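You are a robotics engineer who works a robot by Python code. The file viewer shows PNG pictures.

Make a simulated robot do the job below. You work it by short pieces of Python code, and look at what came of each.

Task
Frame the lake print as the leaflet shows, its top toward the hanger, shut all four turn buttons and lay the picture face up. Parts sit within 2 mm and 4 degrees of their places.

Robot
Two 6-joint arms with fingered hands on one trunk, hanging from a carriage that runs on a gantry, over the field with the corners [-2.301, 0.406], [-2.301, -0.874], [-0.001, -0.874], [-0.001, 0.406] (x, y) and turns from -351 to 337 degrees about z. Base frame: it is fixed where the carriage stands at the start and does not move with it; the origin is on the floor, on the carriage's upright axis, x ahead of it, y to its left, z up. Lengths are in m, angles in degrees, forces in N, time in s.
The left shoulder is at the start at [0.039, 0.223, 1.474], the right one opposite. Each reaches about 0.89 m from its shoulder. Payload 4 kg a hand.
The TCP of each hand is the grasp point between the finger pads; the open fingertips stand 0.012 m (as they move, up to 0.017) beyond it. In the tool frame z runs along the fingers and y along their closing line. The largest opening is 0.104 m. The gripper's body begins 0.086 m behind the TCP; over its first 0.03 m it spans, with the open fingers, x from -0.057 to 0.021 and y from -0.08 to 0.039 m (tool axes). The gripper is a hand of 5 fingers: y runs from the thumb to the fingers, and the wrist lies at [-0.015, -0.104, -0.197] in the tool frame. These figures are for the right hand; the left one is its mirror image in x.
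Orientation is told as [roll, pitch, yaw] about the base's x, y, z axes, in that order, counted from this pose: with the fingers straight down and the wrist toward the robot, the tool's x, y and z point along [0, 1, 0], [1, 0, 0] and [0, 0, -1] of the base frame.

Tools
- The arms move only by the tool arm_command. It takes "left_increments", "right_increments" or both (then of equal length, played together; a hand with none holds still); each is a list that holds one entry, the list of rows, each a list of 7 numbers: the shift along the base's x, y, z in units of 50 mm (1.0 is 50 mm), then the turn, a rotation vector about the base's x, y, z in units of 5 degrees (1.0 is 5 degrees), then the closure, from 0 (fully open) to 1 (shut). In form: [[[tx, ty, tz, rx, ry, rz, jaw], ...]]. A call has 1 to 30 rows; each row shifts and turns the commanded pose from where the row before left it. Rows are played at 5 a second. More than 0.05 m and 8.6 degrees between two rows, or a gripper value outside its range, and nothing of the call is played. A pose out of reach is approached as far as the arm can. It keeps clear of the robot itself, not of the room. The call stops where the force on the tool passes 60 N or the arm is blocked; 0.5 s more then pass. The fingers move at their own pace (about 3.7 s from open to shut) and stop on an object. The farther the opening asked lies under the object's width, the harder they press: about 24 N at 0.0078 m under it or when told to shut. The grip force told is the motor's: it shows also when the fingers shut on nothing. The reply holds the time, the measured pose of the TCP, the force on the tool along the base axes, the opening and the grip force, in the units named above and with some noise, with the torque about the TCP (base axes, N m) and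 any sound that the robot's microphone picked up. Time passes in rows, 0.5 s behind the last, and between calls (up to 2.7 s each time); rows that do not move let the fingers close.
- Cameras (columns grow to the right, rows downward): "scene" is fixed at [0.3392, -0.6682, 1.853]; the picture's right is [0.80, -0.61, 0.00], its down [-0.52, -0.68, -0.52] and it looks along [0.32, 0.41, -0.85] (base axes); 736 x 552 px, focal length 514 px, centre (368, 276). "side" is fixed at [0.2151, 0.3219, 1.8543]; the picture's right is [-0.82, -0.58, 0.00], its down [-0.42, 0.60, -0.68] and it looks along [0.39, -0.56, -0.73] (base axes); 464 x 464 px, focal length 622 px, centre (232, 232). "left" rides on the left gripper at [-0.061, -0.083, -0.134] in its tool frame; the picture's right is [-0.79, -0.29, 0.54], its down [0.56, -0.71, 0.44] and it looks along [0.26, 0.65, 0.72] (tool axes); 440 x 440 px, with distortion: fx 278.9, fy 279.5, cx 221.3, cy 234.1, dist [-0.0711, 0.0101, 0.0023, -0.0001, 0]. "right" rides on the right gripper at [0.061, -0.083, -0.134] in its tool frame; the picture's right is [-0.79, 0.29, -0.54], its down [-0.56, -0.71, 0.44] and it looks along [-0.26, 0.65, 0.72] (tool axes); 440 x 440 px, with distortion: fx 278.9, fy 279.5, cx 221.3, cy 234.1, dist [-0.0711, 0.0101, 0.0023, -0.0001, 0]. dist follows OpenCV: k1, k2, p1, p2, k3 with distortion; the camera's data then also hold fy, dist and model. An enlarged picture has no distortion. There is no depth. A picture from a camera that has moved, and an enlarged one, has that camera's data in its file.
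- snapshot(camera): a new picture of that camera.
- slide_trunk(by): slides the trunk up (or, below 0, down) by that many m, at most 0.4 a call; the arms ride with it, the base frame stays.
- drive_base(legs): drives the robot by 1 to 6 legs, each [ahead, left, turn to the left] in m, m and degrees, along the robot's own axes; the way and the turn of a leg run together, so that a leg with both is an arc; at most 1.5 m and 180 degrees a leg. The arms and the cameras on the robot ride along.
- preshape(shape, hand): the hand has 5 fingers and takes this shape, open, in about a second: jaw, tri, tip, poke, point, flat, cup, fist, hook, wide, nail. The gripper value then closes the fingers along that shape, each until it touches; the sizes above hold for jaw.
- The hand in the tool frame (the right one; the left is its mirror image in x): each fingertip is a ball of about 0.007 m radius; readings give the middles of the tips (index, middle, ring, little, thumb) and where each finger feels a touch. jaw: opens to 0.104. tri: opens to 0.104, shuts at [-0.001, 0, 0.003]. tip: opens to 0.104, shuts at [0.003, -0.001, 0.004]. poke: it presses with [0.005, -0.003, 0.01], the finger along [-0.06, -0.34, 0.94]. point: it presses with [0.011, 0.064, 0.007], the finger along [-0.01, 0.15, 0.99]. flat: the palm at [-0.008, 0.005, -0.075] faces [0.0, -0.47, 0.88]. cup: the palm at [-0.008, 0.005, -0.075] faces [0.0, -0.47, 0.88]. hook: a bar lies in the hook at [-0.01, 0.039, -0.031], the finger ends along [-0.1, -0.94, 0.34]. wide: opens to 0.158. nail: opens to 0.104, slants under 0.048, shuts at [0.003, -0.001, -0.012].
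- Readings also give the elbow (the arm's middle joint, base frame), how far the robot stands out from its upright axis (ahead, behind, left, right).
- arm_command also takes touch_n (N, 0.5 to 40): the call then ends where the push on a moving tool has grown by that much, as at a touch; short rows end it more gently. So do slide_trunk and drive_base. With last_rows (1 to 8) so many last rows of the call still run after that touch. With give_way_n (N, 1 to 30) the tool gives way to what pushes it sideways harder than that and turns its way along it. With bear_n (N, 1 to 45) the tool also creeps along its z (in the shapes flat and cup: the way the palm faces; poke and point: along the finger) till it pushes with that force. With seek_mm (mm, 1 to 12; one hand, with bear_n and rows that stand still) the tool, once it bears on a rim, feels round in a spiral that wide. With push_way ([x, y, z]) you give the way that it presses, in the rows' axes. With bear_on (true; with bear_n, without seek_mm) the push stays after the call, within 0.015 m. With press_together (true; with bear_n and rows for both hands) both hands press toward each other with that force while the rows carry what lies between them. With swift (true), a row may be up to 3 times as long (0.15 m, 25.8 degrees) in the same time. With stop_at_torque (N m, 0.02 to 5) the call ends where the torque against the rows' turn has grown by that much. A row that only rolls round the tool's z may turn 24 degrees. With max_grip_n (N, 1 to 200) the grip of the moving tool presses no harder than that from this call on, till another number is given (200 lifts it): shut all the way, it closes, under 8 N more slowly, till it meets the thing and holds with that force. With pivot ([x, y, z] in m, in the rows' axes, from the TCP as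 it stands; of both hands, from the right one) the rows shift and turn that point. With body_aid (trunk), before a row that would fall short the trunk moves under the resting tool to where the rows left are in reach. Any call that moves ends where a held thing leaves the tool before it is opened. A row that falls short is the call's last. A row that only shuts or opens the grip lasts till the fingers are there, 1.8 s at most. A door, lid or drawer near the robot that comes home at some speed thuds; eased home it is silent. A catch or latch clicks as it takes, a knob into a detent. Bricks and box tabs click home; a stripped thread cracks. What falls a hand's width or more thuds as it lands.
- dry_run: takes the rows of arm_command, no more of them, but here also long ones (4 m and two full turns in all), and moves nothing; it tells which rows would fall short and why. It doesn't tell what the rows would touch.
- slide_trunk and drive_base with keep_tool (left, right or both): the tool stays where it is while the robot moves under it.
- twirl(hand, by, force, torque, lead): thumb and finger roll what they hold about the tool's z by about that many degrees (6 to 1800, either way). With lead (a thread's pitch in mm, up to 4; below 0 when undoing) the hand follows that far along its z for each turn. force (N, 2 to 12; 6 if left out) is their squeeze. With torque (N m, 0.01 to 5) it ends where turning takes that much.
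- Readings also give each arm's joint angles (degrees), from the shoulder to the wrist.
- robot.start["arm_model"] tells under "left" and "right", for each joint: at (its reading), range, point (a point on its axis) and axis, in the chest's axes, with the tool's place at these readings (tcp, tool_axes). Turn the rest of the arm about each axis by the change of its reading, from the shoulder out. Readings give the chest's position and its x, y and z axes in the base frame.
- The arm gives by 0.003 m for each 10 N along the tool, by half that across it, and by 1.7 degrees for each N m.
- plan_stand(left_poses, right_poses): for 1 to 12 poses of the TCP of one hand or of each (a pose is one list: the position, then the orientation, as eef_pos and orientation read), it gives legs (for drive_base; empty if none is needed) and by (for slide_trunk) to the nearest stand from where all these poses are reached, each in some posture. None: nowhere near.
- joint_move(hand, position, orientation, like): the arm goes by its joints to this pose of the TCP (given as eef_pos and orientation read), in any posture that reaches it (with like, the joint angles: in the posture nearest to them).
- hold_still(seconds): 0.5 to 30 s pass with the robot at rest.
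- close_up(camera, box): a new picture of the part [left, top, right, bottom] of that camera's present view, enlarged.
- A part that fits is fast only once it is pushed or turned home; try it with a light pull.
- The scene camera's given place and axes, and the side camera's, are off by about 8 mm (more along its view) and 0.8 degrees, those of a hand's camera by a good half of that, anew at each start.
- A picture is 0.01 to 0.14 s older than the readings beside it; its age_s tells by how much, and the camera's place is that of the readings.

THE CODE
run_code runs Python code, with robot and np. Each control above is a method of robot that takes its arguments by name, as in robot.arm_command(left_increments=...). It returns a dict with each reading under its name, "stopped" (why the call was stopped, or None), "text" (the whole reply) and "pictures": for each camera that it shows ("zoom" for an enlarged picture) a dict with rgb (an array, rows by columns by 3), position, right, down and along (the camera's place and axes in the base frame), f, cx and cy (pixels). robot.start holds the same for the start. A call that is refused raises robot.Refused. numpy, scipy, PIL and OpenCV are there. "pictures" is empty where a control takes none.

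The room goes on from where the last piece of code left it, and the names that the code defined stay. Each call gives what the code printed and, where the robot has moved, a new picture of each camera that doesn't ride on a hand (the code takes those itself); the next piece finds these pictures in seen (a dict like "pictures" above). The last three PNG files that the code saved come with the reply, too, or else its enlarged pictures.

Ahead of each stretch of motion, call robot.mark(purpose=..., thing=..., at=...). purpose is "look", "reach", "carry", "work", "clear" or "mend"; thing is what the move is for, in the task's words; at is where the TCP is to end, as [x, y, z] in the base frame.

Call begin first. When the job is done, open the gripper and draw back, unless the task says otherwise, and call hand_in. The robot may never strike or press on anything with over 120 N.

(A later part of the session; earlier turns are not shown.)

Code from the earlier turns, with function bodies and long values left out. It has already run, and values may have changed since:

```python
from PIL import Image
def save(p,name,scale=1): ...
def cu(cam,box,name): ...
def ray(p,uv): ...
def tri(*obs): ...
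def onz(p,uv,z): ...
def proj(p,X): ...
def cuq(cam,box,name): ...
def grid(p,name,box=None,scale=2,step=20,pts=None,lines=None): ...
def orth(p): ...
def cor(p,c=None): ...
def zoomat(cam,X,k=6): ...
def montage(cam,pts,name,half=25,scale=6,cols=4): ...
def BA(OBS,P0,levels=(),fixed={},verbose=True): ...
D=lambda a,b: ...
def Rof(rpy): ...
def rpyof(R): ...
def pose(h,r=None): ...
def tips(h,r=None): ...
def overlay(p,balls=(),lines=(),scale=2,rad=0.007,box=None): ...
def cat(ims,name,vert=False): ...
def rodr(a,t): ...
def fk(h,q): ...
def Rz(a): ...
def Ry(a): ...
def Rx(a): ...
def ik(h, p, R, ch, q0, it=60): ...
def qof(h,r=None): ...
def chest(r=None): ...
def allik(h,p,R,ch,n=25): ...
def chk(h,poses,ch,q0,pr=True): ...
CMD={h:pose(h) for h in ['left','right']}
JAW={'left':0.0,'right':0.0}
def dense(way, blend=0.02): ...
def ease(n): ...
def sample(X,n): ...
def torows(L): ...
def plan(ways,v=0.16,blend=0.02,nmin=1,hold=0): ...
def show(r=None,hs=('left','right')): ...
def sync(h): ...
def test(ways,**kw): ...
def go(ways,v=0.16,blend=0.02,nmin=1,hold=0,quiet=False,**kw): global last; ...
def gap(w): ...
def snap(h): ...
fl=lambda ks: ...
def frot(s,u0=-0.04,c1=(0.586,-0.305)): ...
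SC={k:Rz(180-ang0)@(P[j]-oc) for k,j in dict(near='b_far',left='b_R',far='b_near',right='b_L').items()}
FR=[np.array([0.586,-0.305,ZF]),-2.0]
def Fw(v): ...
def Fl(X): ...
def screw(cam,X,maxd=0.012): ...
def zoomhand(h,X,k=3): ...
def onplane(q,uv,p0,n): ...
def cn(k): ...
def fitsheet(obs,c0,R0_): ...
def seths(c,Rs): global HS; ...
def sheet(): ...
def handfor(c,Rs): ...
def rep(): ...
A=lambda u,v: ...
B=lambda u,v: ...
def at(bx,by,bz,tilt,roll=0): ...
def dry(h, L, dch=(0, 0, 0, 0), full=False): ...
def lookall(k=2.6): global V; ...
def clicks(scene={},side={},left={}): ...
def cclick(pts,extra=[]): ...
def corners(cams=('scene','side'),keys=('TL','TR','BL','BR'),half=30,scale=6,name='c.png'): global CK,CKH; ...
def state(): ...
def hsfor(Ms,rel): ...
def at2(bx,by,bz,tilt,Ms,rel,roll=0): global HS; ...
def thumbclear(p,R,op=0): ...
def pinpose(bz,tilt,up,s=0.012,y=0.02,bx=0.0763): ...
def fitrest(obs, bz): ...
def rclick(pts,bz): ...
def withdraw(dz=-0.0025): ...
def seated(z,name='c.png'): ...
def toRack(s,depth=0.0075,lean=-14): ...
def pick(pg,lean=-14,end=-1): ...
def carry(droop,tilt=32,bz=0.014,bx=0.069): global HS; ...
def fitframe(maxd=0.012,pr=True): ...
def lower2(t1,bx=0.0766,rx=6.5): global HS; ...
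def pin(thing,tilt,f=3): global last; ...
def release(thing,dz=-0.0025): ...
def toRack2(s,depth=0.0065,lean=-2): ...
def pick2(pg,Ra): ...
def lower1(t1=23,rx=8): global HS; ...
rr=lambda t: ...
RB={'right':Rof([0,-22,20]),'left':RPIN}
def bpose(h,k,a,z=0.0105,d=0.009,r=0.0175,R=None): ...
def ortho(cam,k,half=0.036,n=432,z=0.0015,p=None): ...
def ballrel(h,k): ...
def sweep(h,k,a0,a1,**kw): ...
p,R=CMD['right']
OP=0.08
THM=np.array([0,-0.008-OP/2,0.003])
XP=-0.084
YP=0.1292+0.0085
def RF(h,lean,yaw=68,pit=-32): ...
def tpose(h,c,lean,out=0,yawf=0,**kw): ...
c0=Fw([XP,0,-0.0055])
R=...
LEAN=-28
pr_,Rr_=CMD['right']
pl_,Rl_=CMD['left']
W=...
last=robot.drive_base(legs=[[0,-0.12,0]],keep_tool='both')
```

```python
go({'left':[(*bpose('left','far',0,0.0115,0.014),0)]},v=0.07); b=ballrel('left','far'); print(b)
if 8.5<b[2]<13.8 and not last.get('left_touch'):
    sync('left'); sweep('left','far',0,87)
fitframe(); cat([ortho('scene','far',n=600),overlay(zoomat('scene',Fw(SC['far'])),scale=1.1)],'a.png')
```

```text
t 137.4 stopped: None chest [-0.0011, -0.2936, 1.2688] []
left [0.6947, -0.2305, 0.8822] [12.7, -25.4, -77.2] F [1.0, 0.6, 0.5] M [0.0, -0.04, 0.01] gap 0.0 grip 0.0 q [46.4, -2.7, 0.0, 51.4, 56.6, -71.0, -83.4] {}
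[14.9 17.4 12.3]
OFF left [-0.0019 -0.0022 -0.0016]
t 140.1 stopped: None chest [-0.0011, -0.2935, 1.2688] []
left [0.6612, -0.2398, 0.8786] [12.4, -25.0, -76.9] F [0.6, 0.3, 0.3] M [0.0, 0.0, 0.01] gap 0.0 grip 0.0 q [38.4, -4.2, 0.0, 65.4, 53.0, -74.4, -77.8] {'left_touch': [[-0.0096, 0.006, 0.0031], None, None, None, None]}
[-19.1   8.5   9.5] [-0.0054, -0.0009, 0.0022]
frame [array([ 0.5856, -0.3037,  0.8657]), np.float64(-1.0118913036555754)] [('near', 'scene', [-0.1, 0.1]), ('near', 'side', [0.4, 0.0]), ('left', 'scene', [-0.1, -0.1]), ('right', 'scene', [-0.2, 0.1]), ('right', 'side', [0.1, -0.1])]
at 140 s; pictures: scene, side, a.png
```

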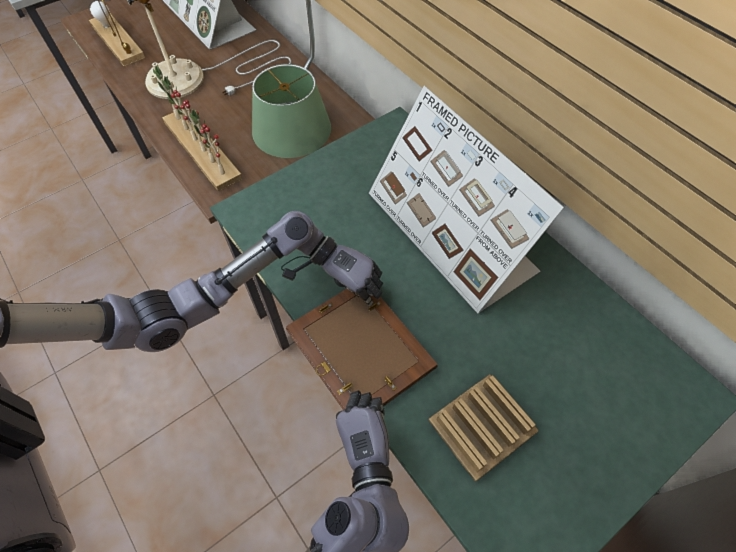

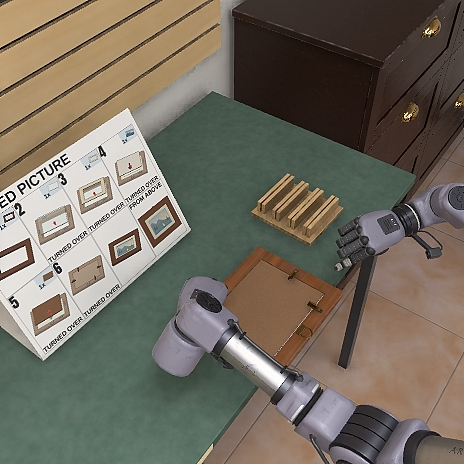

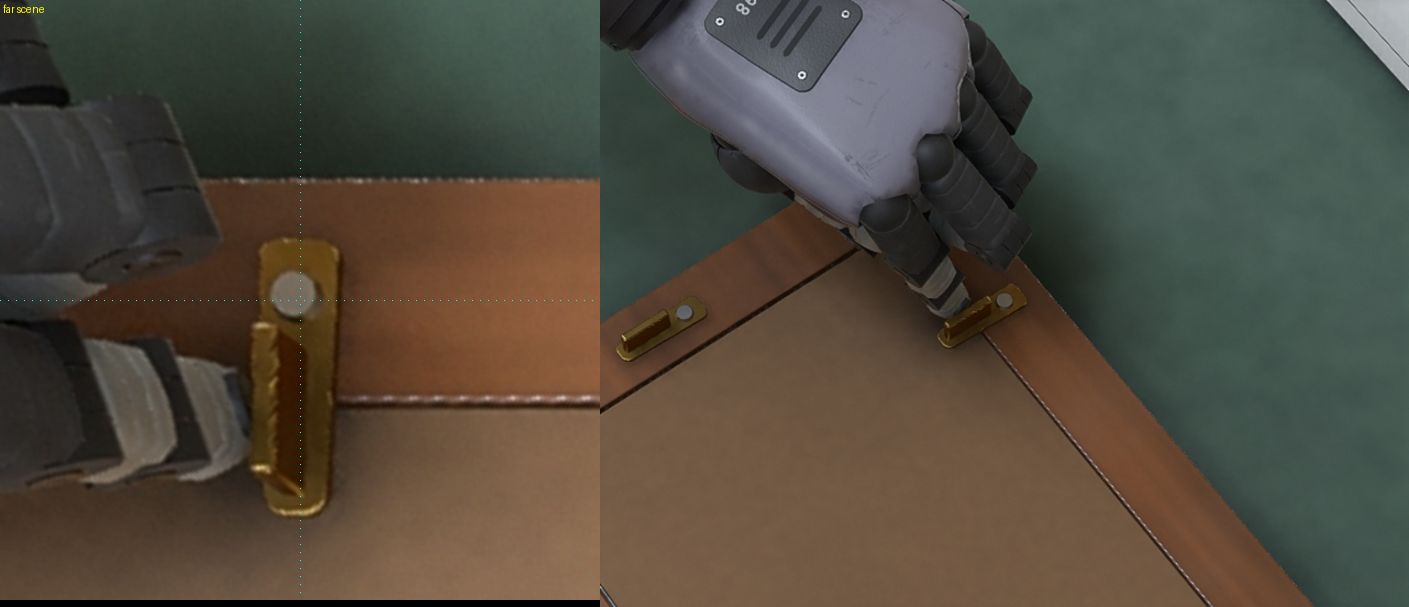

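```python
sync('left'); p,R=CMD['left']
robot.mark(purpose='reach',thing='left turn button',at=[float(v) for v in bpose('left','left',0)[0]])
go({'left':[(p+[-0.004,0.006,0.008],R,0),(p+[-0.02,0.017,0.02],R,0),(*bpose('left','left',0,0.03,0.014),0),(*bpose('left','left',0,0.011,0.014),0)]},v=0.12,blend=0.004); b=ballrel('left','left'); print(b)
if 8.5<b[2]<13.8 and not last.get('left_touch'):
    sync('left'); sweep('left','left',0,88)
fitframe(); cat([ortho('scene','left',n=600),overlay(zoomat('scene',Fw(SC['left'])),scale=1.1)],'a.png')
```

```text
OFF left [0.0013 0.0025 0.0007]
t 142.3 stopped: None chest [-0.0011, -0.2936, 1.2688] []
left [0.5759, -0.17, 0.8814] [13.0, -25.3, -77.0] F [0.1, 0.1, -0.4] M [-0.02, 0.01, -0.01] gap 0.0 grip 0.1 q [21.4, 5.0, 0.0, 92.8, 60.5, -80.8, -70.2] {}
[-15.6  16.5  12.5]
t 144.9 stopped: None chest [-0.0012, -0.2936, 1.2688] []
left [0.5812, -0.2045, 0.8811] [12.2, -25.1, -77.2] F [-1.1, -0.3, -0.4] M [-0.03, 0.02, -0.02] gap 0.0 grip 0.1 q [22.8, -0.4, 0.0, 90.9, 55.4, -81.5, -70.3] {'left_touch': [[-0.001, 0.0026, 0.0107], None, None, None, None]}
[ -9.8 -17.9  12.3] [-0.0049, 0.0001, 0.0025]
frame [array([ 0.5857, -0.3038,  0.8657]), np.float64(-1.0061286884689595)] [('near', 'scene', [-0.0, 0.1]), ('near', 'side', [0.0, 0.0]), ('far', 'scene', [-0.0, -0.0]), ('right', 'scene', [-0.1, 0.0]), ('right', 'side', [0.2, -0.1])]
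at 145 s; pictures: scene, side, a.png
```

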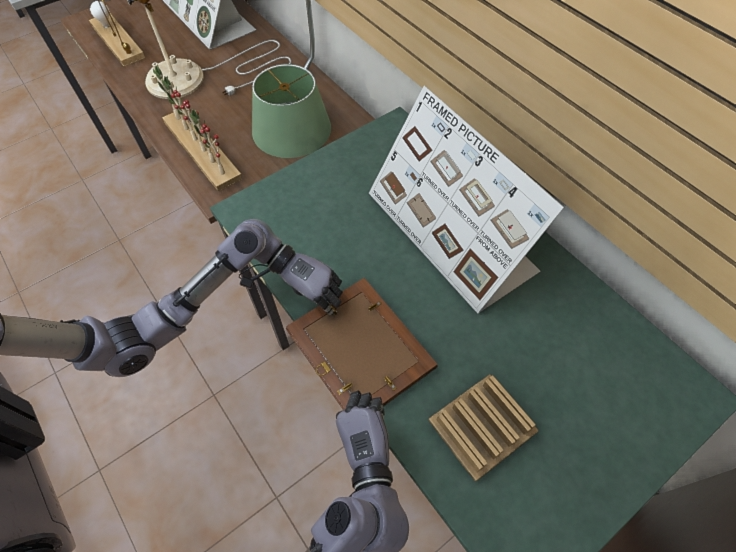

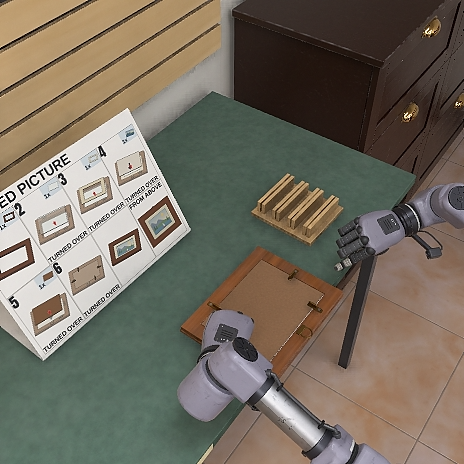

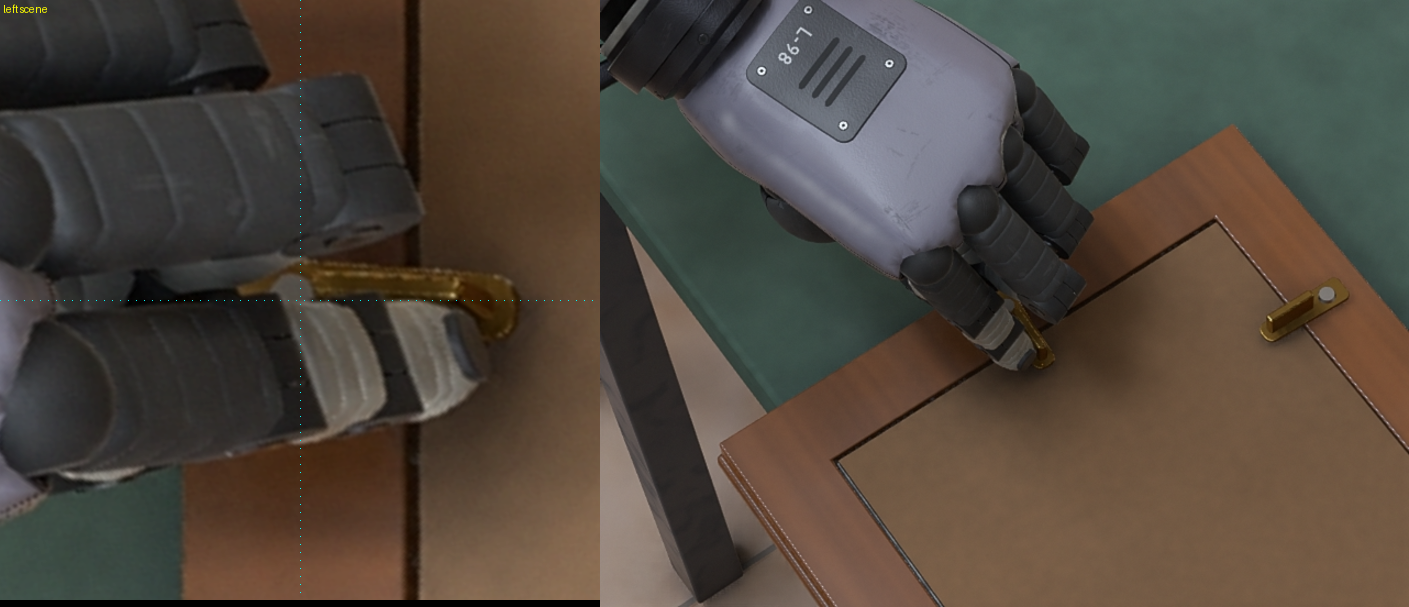

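```python
p,R=CMD['left']
go({'left':[(p+[0.0012,0,-0.0004],R,0)]},v=0.012)
sync('left'); p,R=CMD['left']
c0=Fw([XP,0,-0.0055])
W={'left':[(p+[-0.006,0.001,0.012],R,0),(p+[-0.02,0.006,0.035],R,0),(*tpose('left',c0+[0,0,0.045],LEAN,0.025),0)]}
test(W,v=0.16,blend=0.006)
robot.mark(purpose='reach',thing='framed picture',at=[float(v) for v in tpose('left',c0,LEAN)[0]])
go(W,v=0.16,blend=0.006)
fitframe(); cat([ortho('scene',k) for k in SC],'a.png'); seated(-0.0006)
```

```text
t 145.5 stopped: None chest [-0.0013, -0.2936, 1.2688] []
left [0.582, -0.2039, 0.8795] [12.2, -25.1, -77.2] F [-1.2, 0.9, 1.4] M [-0.01, -0.04, -0.04] gap 0.0 grip 0.1 q [23.0, -0.3, 0.0, 90.6, 55.5, -81.5, -70.4] {'left_touch': [[-0.0018, 0.0025, 0.0103], None, None, None, None]}
left 8 rows; err 0.0001 qmin [  2.   0.  91.  56. -84. -78.] qmax [ 23.  14. 117.  79. -63. -65.] step [5. 3. 5. 5. 5. 4.]
every row is in reach
left fingertips at the last pose, as now bent (base frame): [[0.5, -0.18, 0.933], [0.484, -0.147, 0.97], [0.492, -0.135, 0.98], [0.501, -0.123, 0.99], [0.474, -0.157, 0.96]]
OFF left [ 0.0019 -0.0011 -0.0002]
t 147.5 stopped: None chest [-0.0012, -0.2935, 1.2688] []
left [0.5034, -0.177, 0.9366] [33.9, -37.9, -87.8] F [0.6, 0.8, -0.3] M [0.02, -0.02, 0.0] gap 0.0 grip 0.1 q [2.5, 13.0, 0.0, 116.8, 77.7, -64.3, -78.8] {}
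frame [array([ 0.5858, -0.3037,  0.8657]), np.float64(-1.0274090112631458)] [('near', 'scene', [-0.1, 0.1]), ('near', 'side', [0.1, -0.0]), ('left', 'scene', [0.0, -0.1]), ('left', 'side', [0.0, -0.2]), ('far', 'scene', [-0.1, 0.0]), ('right', 'scene', [-0.1, 0.1]), ('right', 'side', [0.1, 0.1])]
at 147 s; pictures: scene, side, a.png, c.png
```

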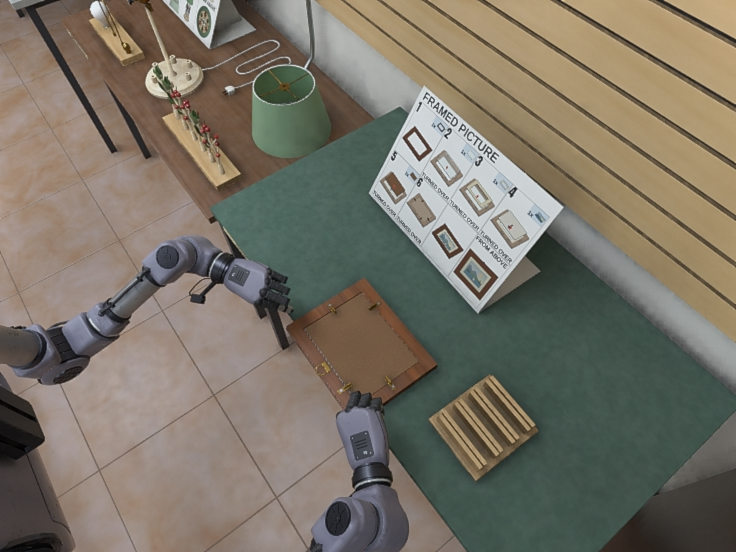

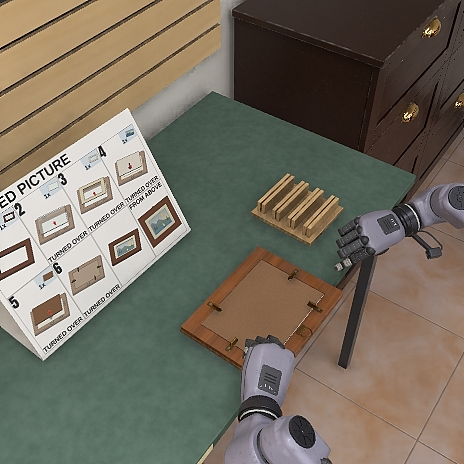

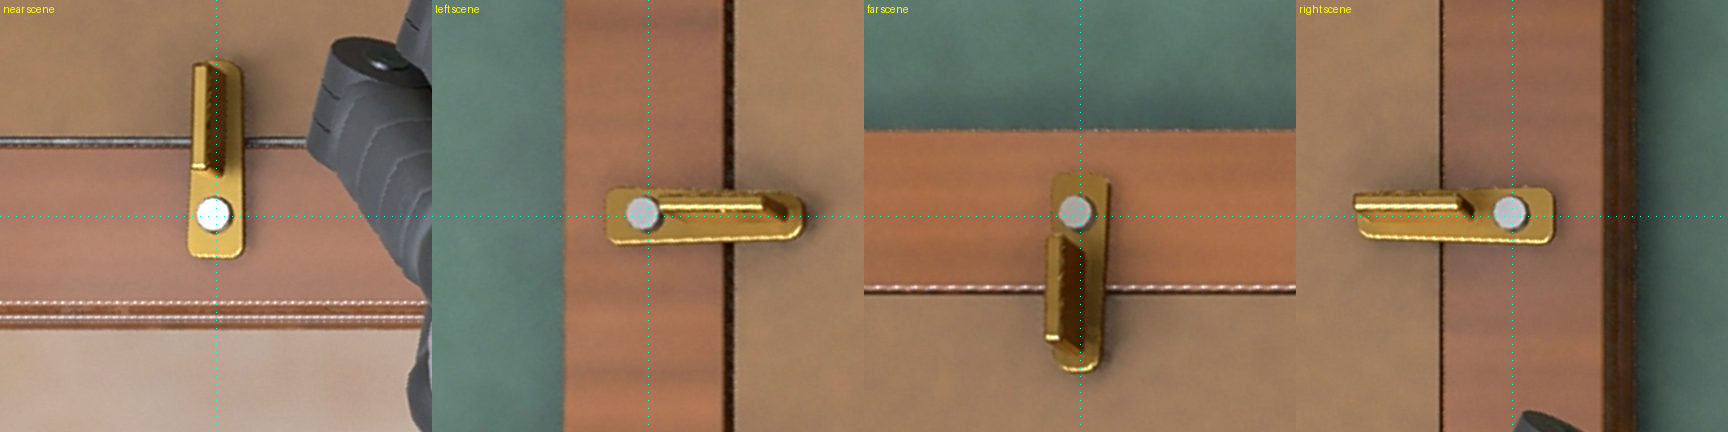

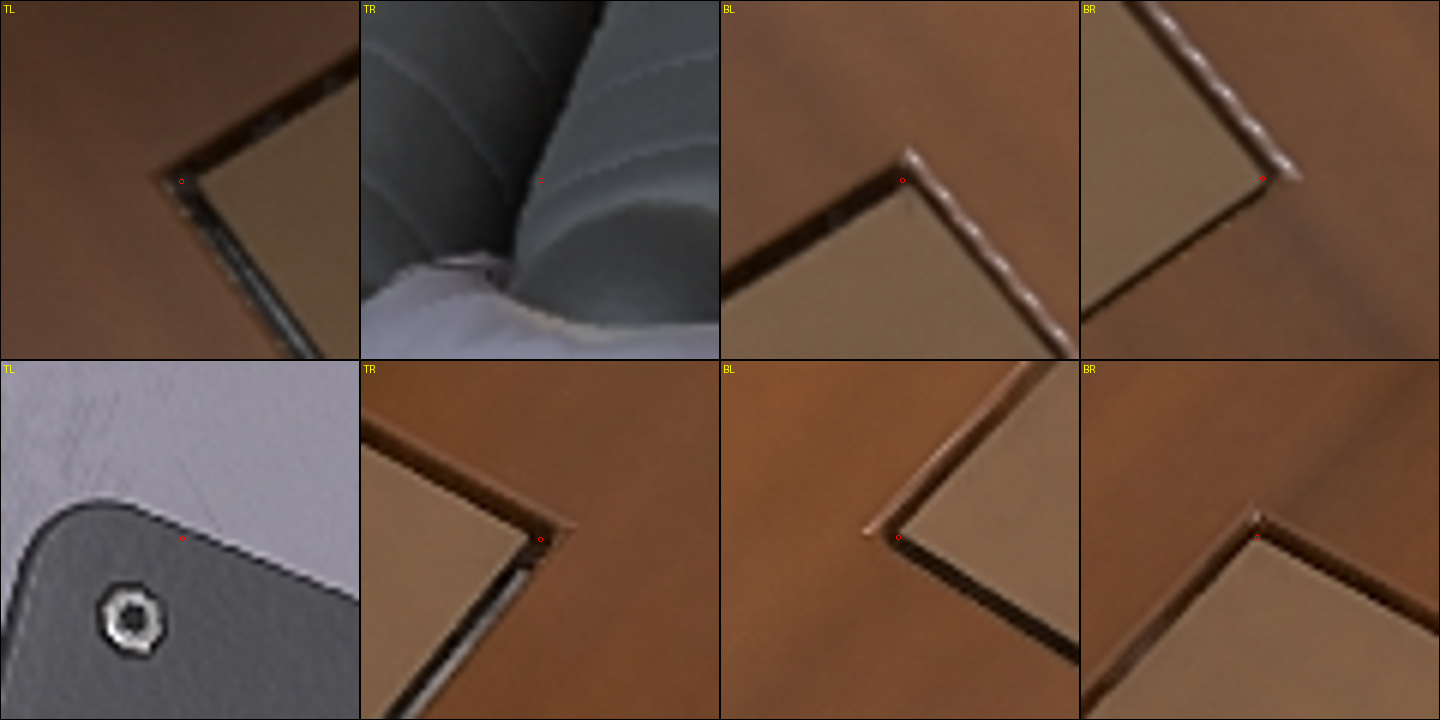

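```python
for h in ['right','left']: last=robot.preshape(shape='jaw',hand=h); JAW[h]=0
sync('left');sync('right')
c0=Fw([XP,0,-0.0055]); YAWF=FR[1]
W={h:[(*tpose(h,c0+[0,0,0.012],LEAN,0.014,YAWF),gap(OP)),(*tpose(h,c0,LEAN,0.007,YAWF),gap(OP))] for h in CMD}
test(W,v=0.06,blend=0.006)
go(W,v=0.06,blend=0.006,max_grip_n=200)
for h in CMD: print(h,last[h+'_fingertips'][4],(1000*Fl(tips(h))).round(1))
def thumbs(name='a.png'):
    ims=[]
    for h,o in [('left','right'),('right','left')]:
        T=tips(h)[4]
        ims.append(cat([overlay(zoomhand(h,T,3),[T],scale=1,rad=0.0085),overlay(zoomhand(o,T,5),[T],scale=1,rad=0.0085),overlay(zoomat('scene',T),[T],scale=2,rad=0.0085,box=(258,166,478,386)),overlay(zoomat('side',T),[T],scale=2,rad=0.0085,box=(122,122,342,342))],None))
    cat(ims,name,vert=True)
thumbs()
```

```text
left 7 rows; err 0.0001 qmin [  2.  10. 110.  78. -65. -87.] qmax [  2.  14. 117.  79. -64. -79.] step [0. 1. 2. 0. 0. 2.]
right 7 rows; err 0.0001 qmin [  1.  11. 111.  80. -63. -87.] qmax [  2.  17. 116.  82. -62. -79.] step [0. 1. 1. 0. 0. 2.]
every row is in reach
left fingertips at the last pose, as now bent (base frame): [[0.498, -0.241, 0.92], [0.514, -0.238, 0.931], [0.53, -0.229, 0.942], [0.539, -0.207, 0.96], [0.502, -0.147, 0.855]]
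right fingertips at the last pose, as now bent (base frame): [[0.496, -0.361, 0.918], [0.513, -0.365, 0.93], [0.528, -0.375, 0.941], [0.536, -0.396, 0.961], [0.498, -0.455, 0.854]]
OFF left [0.0006 0.0012 0.0016]
OFF right [-0.0012  0.0021  0.0004]
t 152.1 stopped: None chest [-0.0011, -0.2936, 1.2688] []
left [0.5041, -0.1926, 0.8934] [33.7, -38.2, -88.9] F [0.3, -0.3, 0.1] M [0.01, -0.01, -0.01] gap 0.0792 grip 0.1 q [2.1, 9.2, 0.0, 110.0, 78.7, -65.3, -87.2] {}
right [0.4984, -0.4085, 0.8922] [-33.7, -38.0, 87.1] F [-0.3, 0.1, 0.1] M [0.02, -0.01, 0.01] gap 0.0805 grip 0.0 q [0.6, 12.0, 0.0, 111.0, 80.1, -62.6, -86.7] {}
left [-0.0002, -0.0468, 0.0029] [[-88.3  67.4  49.5]
 [-71.   75.2  58.8]
 [-58.1  84.   69.3]
 [-46.3 101.3  88.3]
 [-83.5 144.9  -3.3]]
right [0.0006, -0.0478, 0.003] [[ -90.5  -63.6   48. ]
 [ -73.   -71.    57.4]
 [ -60.2  -80.5   68.9]
 [ -49.1  -96.3   87.4]
 [ -85.5 -142.3   -5.2]]
at 152 s; pictures: scene, side, a.png
```

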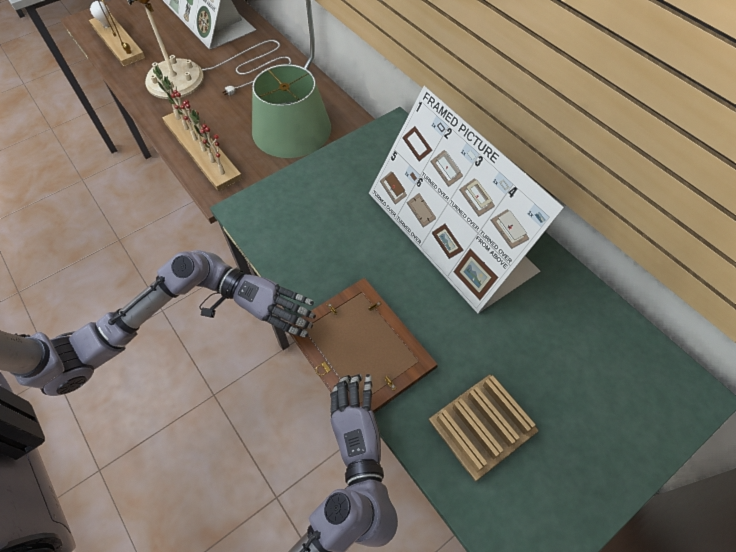

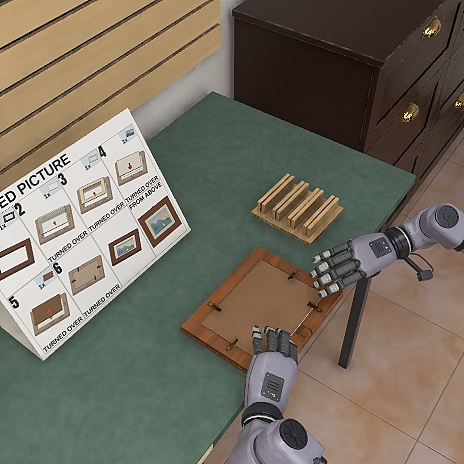

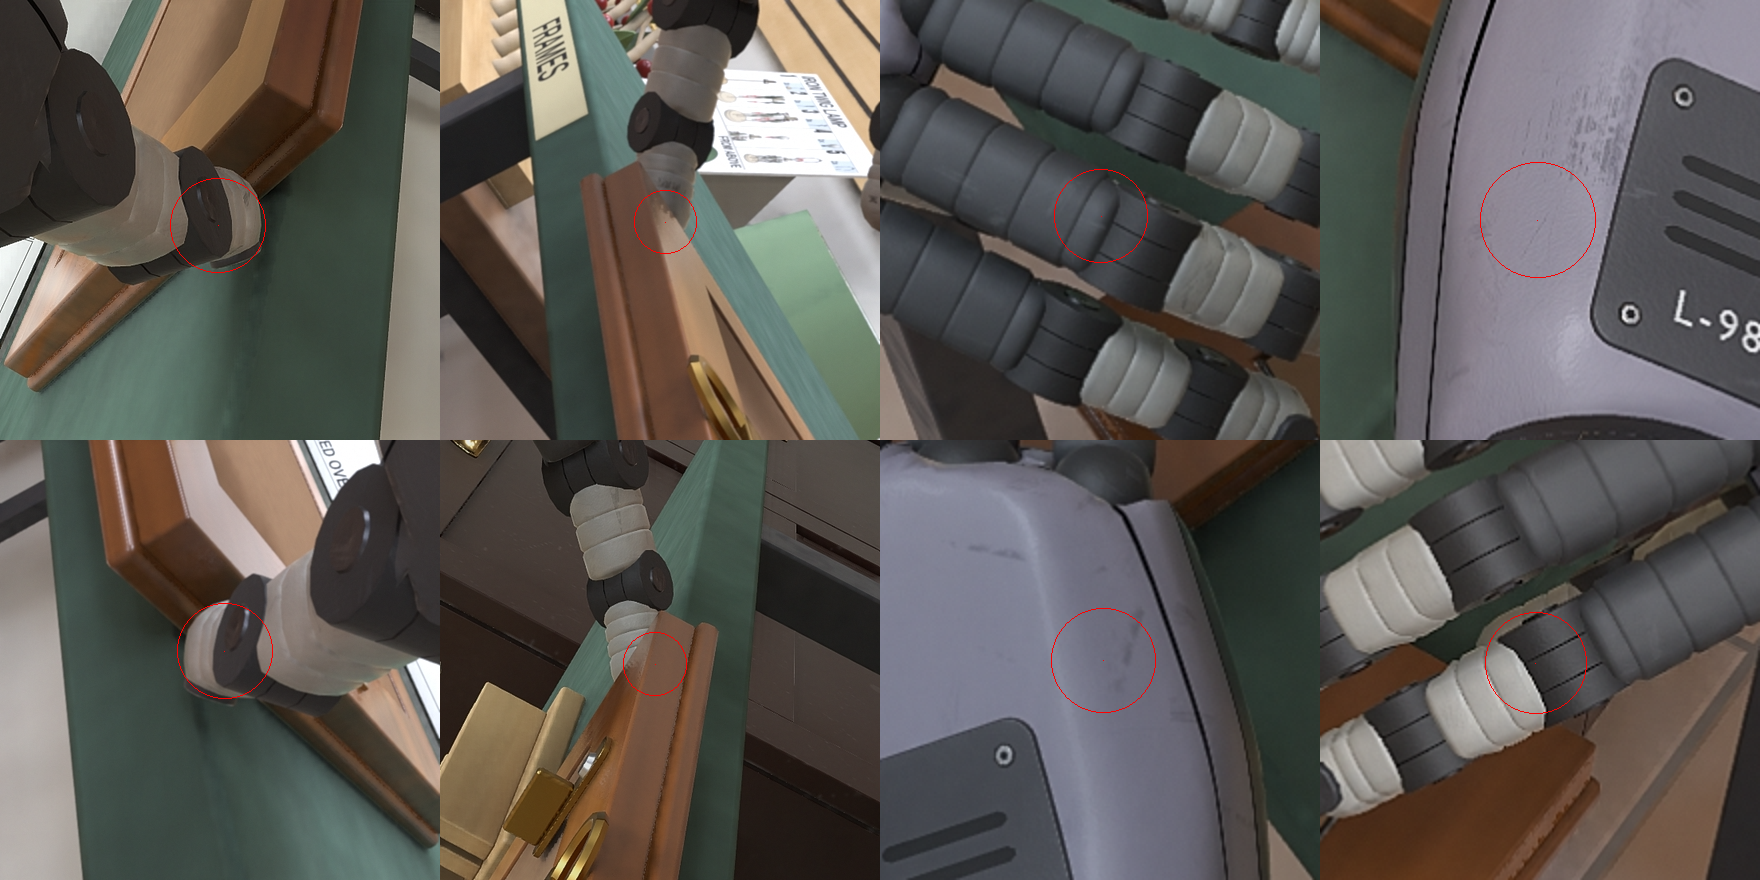

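```python
def flines():
    o=lambda a,b,z:[Fw([sx*a,sy*b,z]) for sx,sy in [(-1,-1),(-1,1),(1,1),(1,-1),(-1,-1)]]
    return [o(0.1036,0.1292,0),o(0.1056,0.1312,-0.015)]
ims=[]
for h,o in [('left','right'),('right','left')]:
    T=tips(h)[4]; z=zoomhand(o,T,6); print(1000*Fl(cor(z)['position'])); ims.append(overlay(z,[T],flines(),scale=2,rad=0.008))
cat(ims,'a.png')
```

```text
[-215.9313 -220.8676   35.7926]
[-218.2848  220.3082   36.642 ]
at 152 s; pictures: a.png
```

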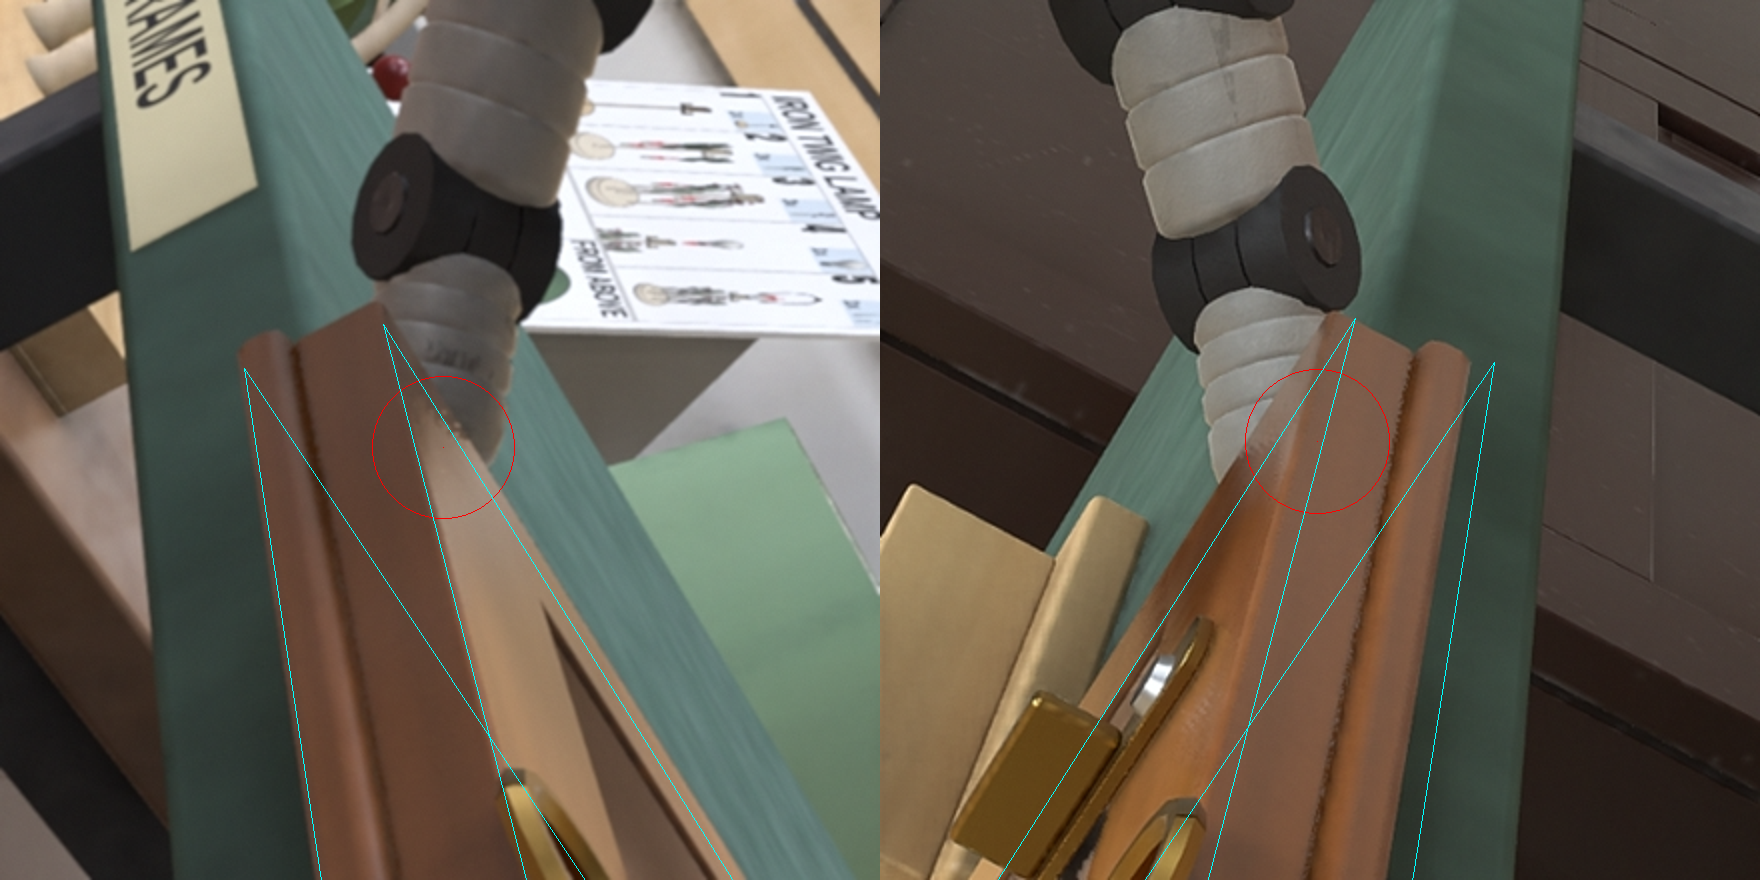

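```python
XP=-0.0795; c0=Fw([XP,0,-0.0054]); THM=np.array([0,-0.0473,0.003])
sync('left');sync('right')
go({h:[(*tpose(h,c0,LEAN,0.0,YAWF),gap(OP))] for h in CMD},v=0.03)
for h in CMD: print(h,(1000*Fl(tips(h)[4])).round(1))
def mid(): return (tips('left')[4]+tips('right')[4])/2
def squeeze(steps,f=12):
    global last
    rows=[[*[float(v) for v in np.asarray(s)/0.05],0,0,0,gap(OP)] for s in steps]
    last=robot.arm_command(left_increments=[rows],right_increments=[rows],bear_n=f,press_together=True,pivot=[float(v) for v in mid()-pose('right')[0]])
    show(); sync('left');sync('right')
    print([l for l in last['text'].split('\n') if not l.startswith(('left_','right_','chest','trunk','robot','stands','t:'))])
    for h in CMD:
        p,R=pose(h); t=last.get(h+'_touch'); print(h,'thumb',tips(h)[4],last[h+'_fingertips'][4],'touch rel',None if not t or t[4] is None else (1000*(p+R@np.array(t[4])-tips(h)[4])).round(1))
if all(-0.0075<Fl(tips(h)[4])[2]<-0.0032 for h in CMD):
    squeeze([[0,0,0]]*6)
    fitframe()
    for h in CMD: print(h,(1000*Fl(tips(h)[4])).round(1))
    thumbs()
```

```text
OFF right [ 0.0022 -0.0031 -0.001 ]
t 153.0 stopped: None chest [-0.0013, -0.2935, 1.2688] []
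left [0.5066, -0.2013, 0.8925] [33.7, -38.2, -88.8] F [0.1, 1.4, 1.1] M [0.06, 0.01, 0.01] gap 0.0792 grip 0.1 q [2.8, 7.4, 0.0, 109.2, 77.1, -65.9, -87.5] {'left_touch': [None, None, None, None, [-0.0031, -0.053, 0.0112]]}
right [0.5064, -0.4074, 0.8905] [-33.6, -38.0, 86.5] F [-0.6, -0.3, -0.3] M [0.04, -0.01, 0.06] gap 0.0808 grip 0.2 q [1.4, 10.9, 0.0, 110.1, 79.0, -62.6, -86.7] {}
left [-80.5 137.4  -4.5]
right [ -77.9 -141.    -6.9]
t 154.7 stopped: None chest [-0.0011, -0.2934, 1.2688] []
left [0.5057, -0.2089, 0.8921] [33.7, -37.4, -88.5] F [-1.8, 9.1, 3.4] M [0.42, 0.07, 0.03] gap 0.0798 grip 0.1 q [2.7, 5.1, 0.0, 110.0, 73.8, -66.9, -86.8] {'left_mean force': [-1.51, 4.34, 2.91], 'left_touch': [None, None, None, None, [-0.0012, -0.0503, 0.0063]]}
right [0.5056, -0.3986, 0.8916] [-33.7, -37.3, 86.5] F [-0.6, -8.8, 3.6] M [-0.38, 0.04, -0.02] gap 0.0822 grip 0.0 q [1.4, 8.7, 0.0, 111.0, 75.8, -63.7, -86.0] {'right_mean force': [-0.76, -4.26, 1.41], 'right_touch': [None, None, None, None, [0.0014, -0.0505, 0.0057]]}
["left joints allow a turn about the tool's z of: [70.0, -50.0]", "right joints allow a turn about the tool's z of: [50.0, -80.0]"]
left thumb [ 0.5078 -0.1679  0.8601] [0.0023, -0.052, 0.0022] touch rel [-0.5 -4.6 -3.2]
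right thumb [ 0.5052 -0.4395  0.8594] [-0.0013, -0.052, 0.0019] touch rel [ 0.1  4.  -2.8]
frame [array([ 0.5857, -0.3037,  0.8657]), np.float64(-1.0239283638485384)] [('left', 'scene', [-0.0, -0.0]), ('left', 'side', [0.2, -0.2]), ('far', 'scene', [-0.1, 0.1]), ('right', 'scene', [-0.1, 0.1]), ('right', 'side', [0.1, 0.0])]
left [-80.4 134.4  -5.7]
right [ -78.1 -137.2   -6.3]
at 155 s; pictures: scene, side, a.png
```

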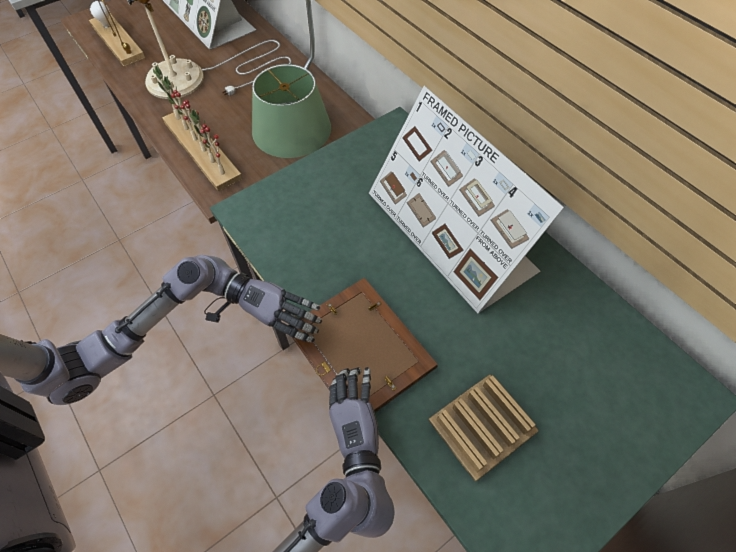

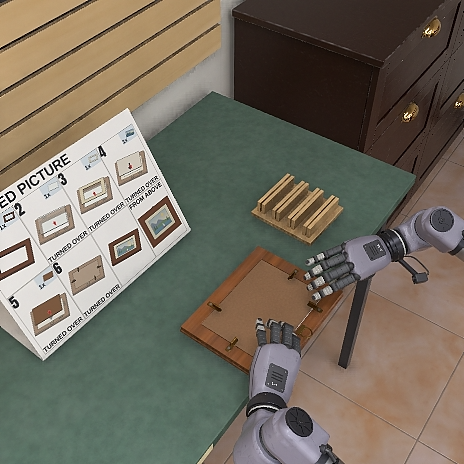

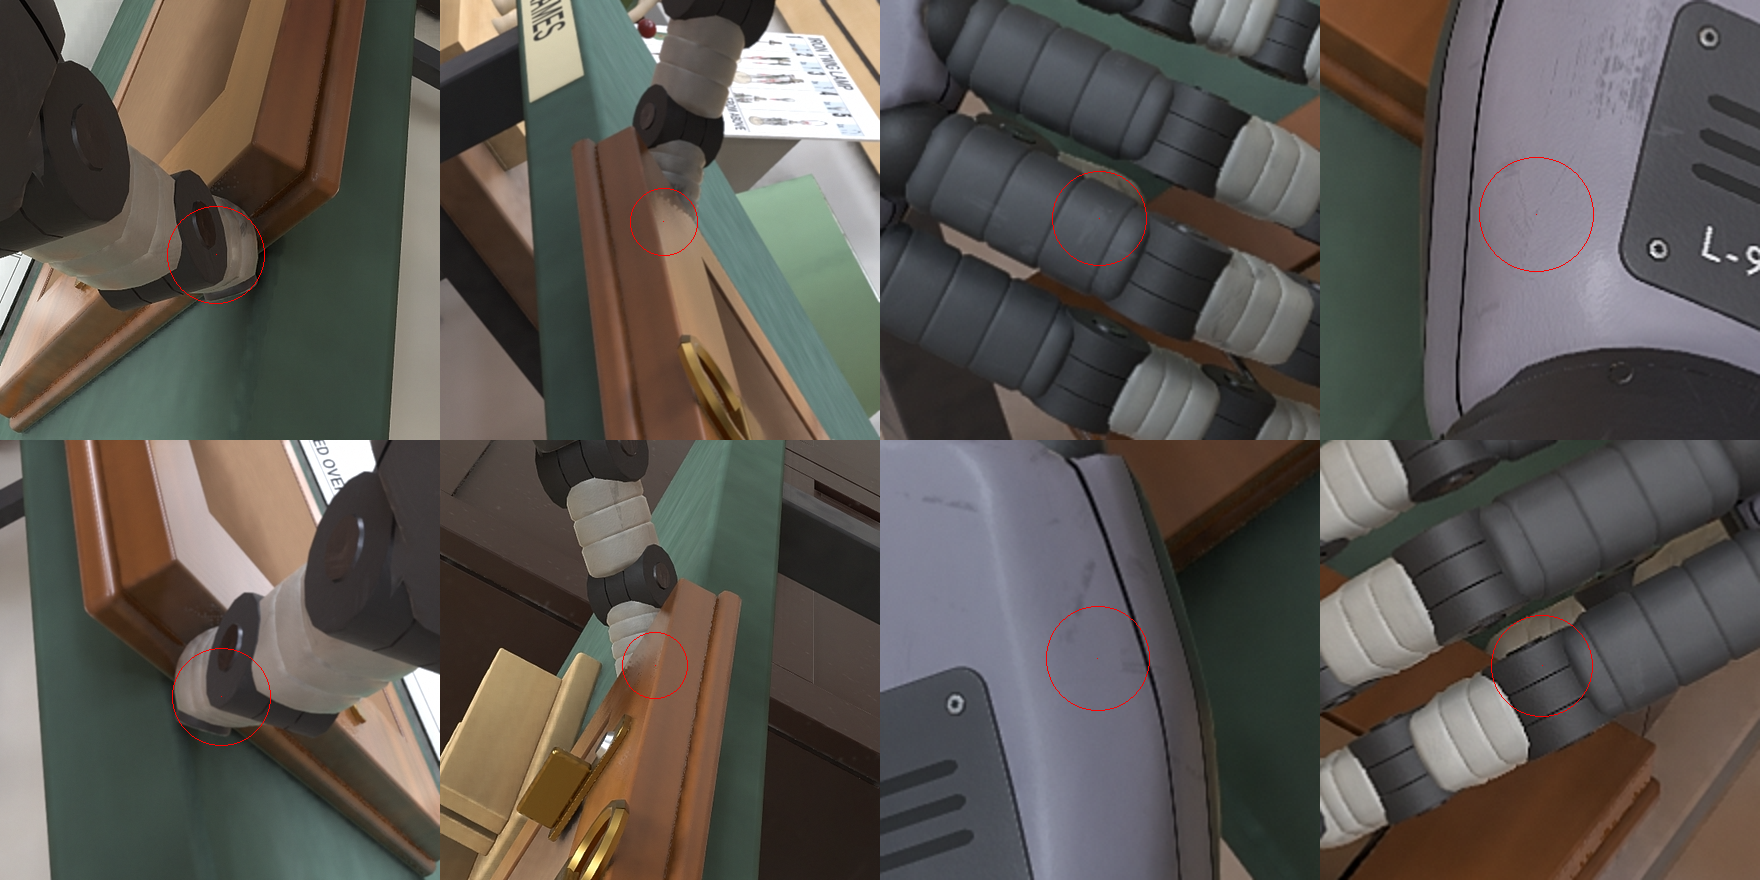

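```python
robot.mark(purpose='carry',thing='framed picture',at=[0.725,-0.40,0.90])
PIV=Fw([0.1056,0,-0.015]); ARM=np.array([XP-0.1056,0,0.0096])
arc=lambda a:PIV+Rz(YAWF)@Ry(a)@ARM
pts=np.array([arc(10*s) for s in ease(6)]); squeeze(np.diff(pts,axis=0),f=10)
FC={'NL':[-0.1036,0.1292,0],'NR':[-0.1036,-0.1292,0],'FL':[0.1036,0.1292,0],'FR':[0.1036,-0.1292,0]}
def fpose(a): R=Rz(YAWF)@Ry(a); return PIV-R@[0.1056,0,-0.015],R
FP=fpose(9)
def fm(keys,half=45,scale=4,name='c.png'):
    global CK,CKH
    CK=[];ims=[]
    for cam in ('scene','side'):
        CK.append(montage(cam,{k:FP[0]+FP[1]@np.array({**FC,**SC}[k]) for k in keys},'/tmp/m.bmp',half,scale,len(keys))); ims.append(Image.open('/tmp/m.bmp').copy())
    CKH=ims[0].height; cat(ims,name,vert=True)
fm(['near','left','right','FL','FR']); thumbs()
```

```text
t 156.4 stopped: None chest [-0.0014, -0.2936, 1.2688] []
left [0.5111, -0.2081, 0.9212] [33.4, -37.1, -88.3] F [-0.1, 12.9, 0.1] M [0.43, 0.03, 0.03] gap 0.0789 grip 0.0 q [4.3, 5.2, 0.0, 113.6, 71.7, -68.6, -81.4] {'left_touch': [None, None, None, None, [-0.0008, -0.0463, 0.0056]]}
right [0.5097, -0.399, 0.9213] [-33.6, -37.0, 86.4] F [-0.9, -13.3, -2.1] M [-0.33, -0.01, -0.02] gap 0.0796 grip 0.1 q [3.1, 9.0, 0.0, 114.5, 73.6, -65.3, -80.5] {'right_touch': [None, None, None, None, [0.0025, -0.0462, 0.0049]]}
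["left joints allow a turn about the tool's z of: [70.0, -50.0]", "right joints allow a turn about the tool's z of: [50.0, -70.0]"]
left thumb [ 0.5115 -0.1689  0.89  ] [0.0006, -0.05, 0.0019] touch rel [ 1.  -5.3 -0.8]
right thumb [ 0.5092 -0.4385  0.889 ] [-0.0005, -0.051, 0.0028] touch rel [-1.   6.   0.2]
at 156 s; pictures: scene, side, c.png, a.png
```

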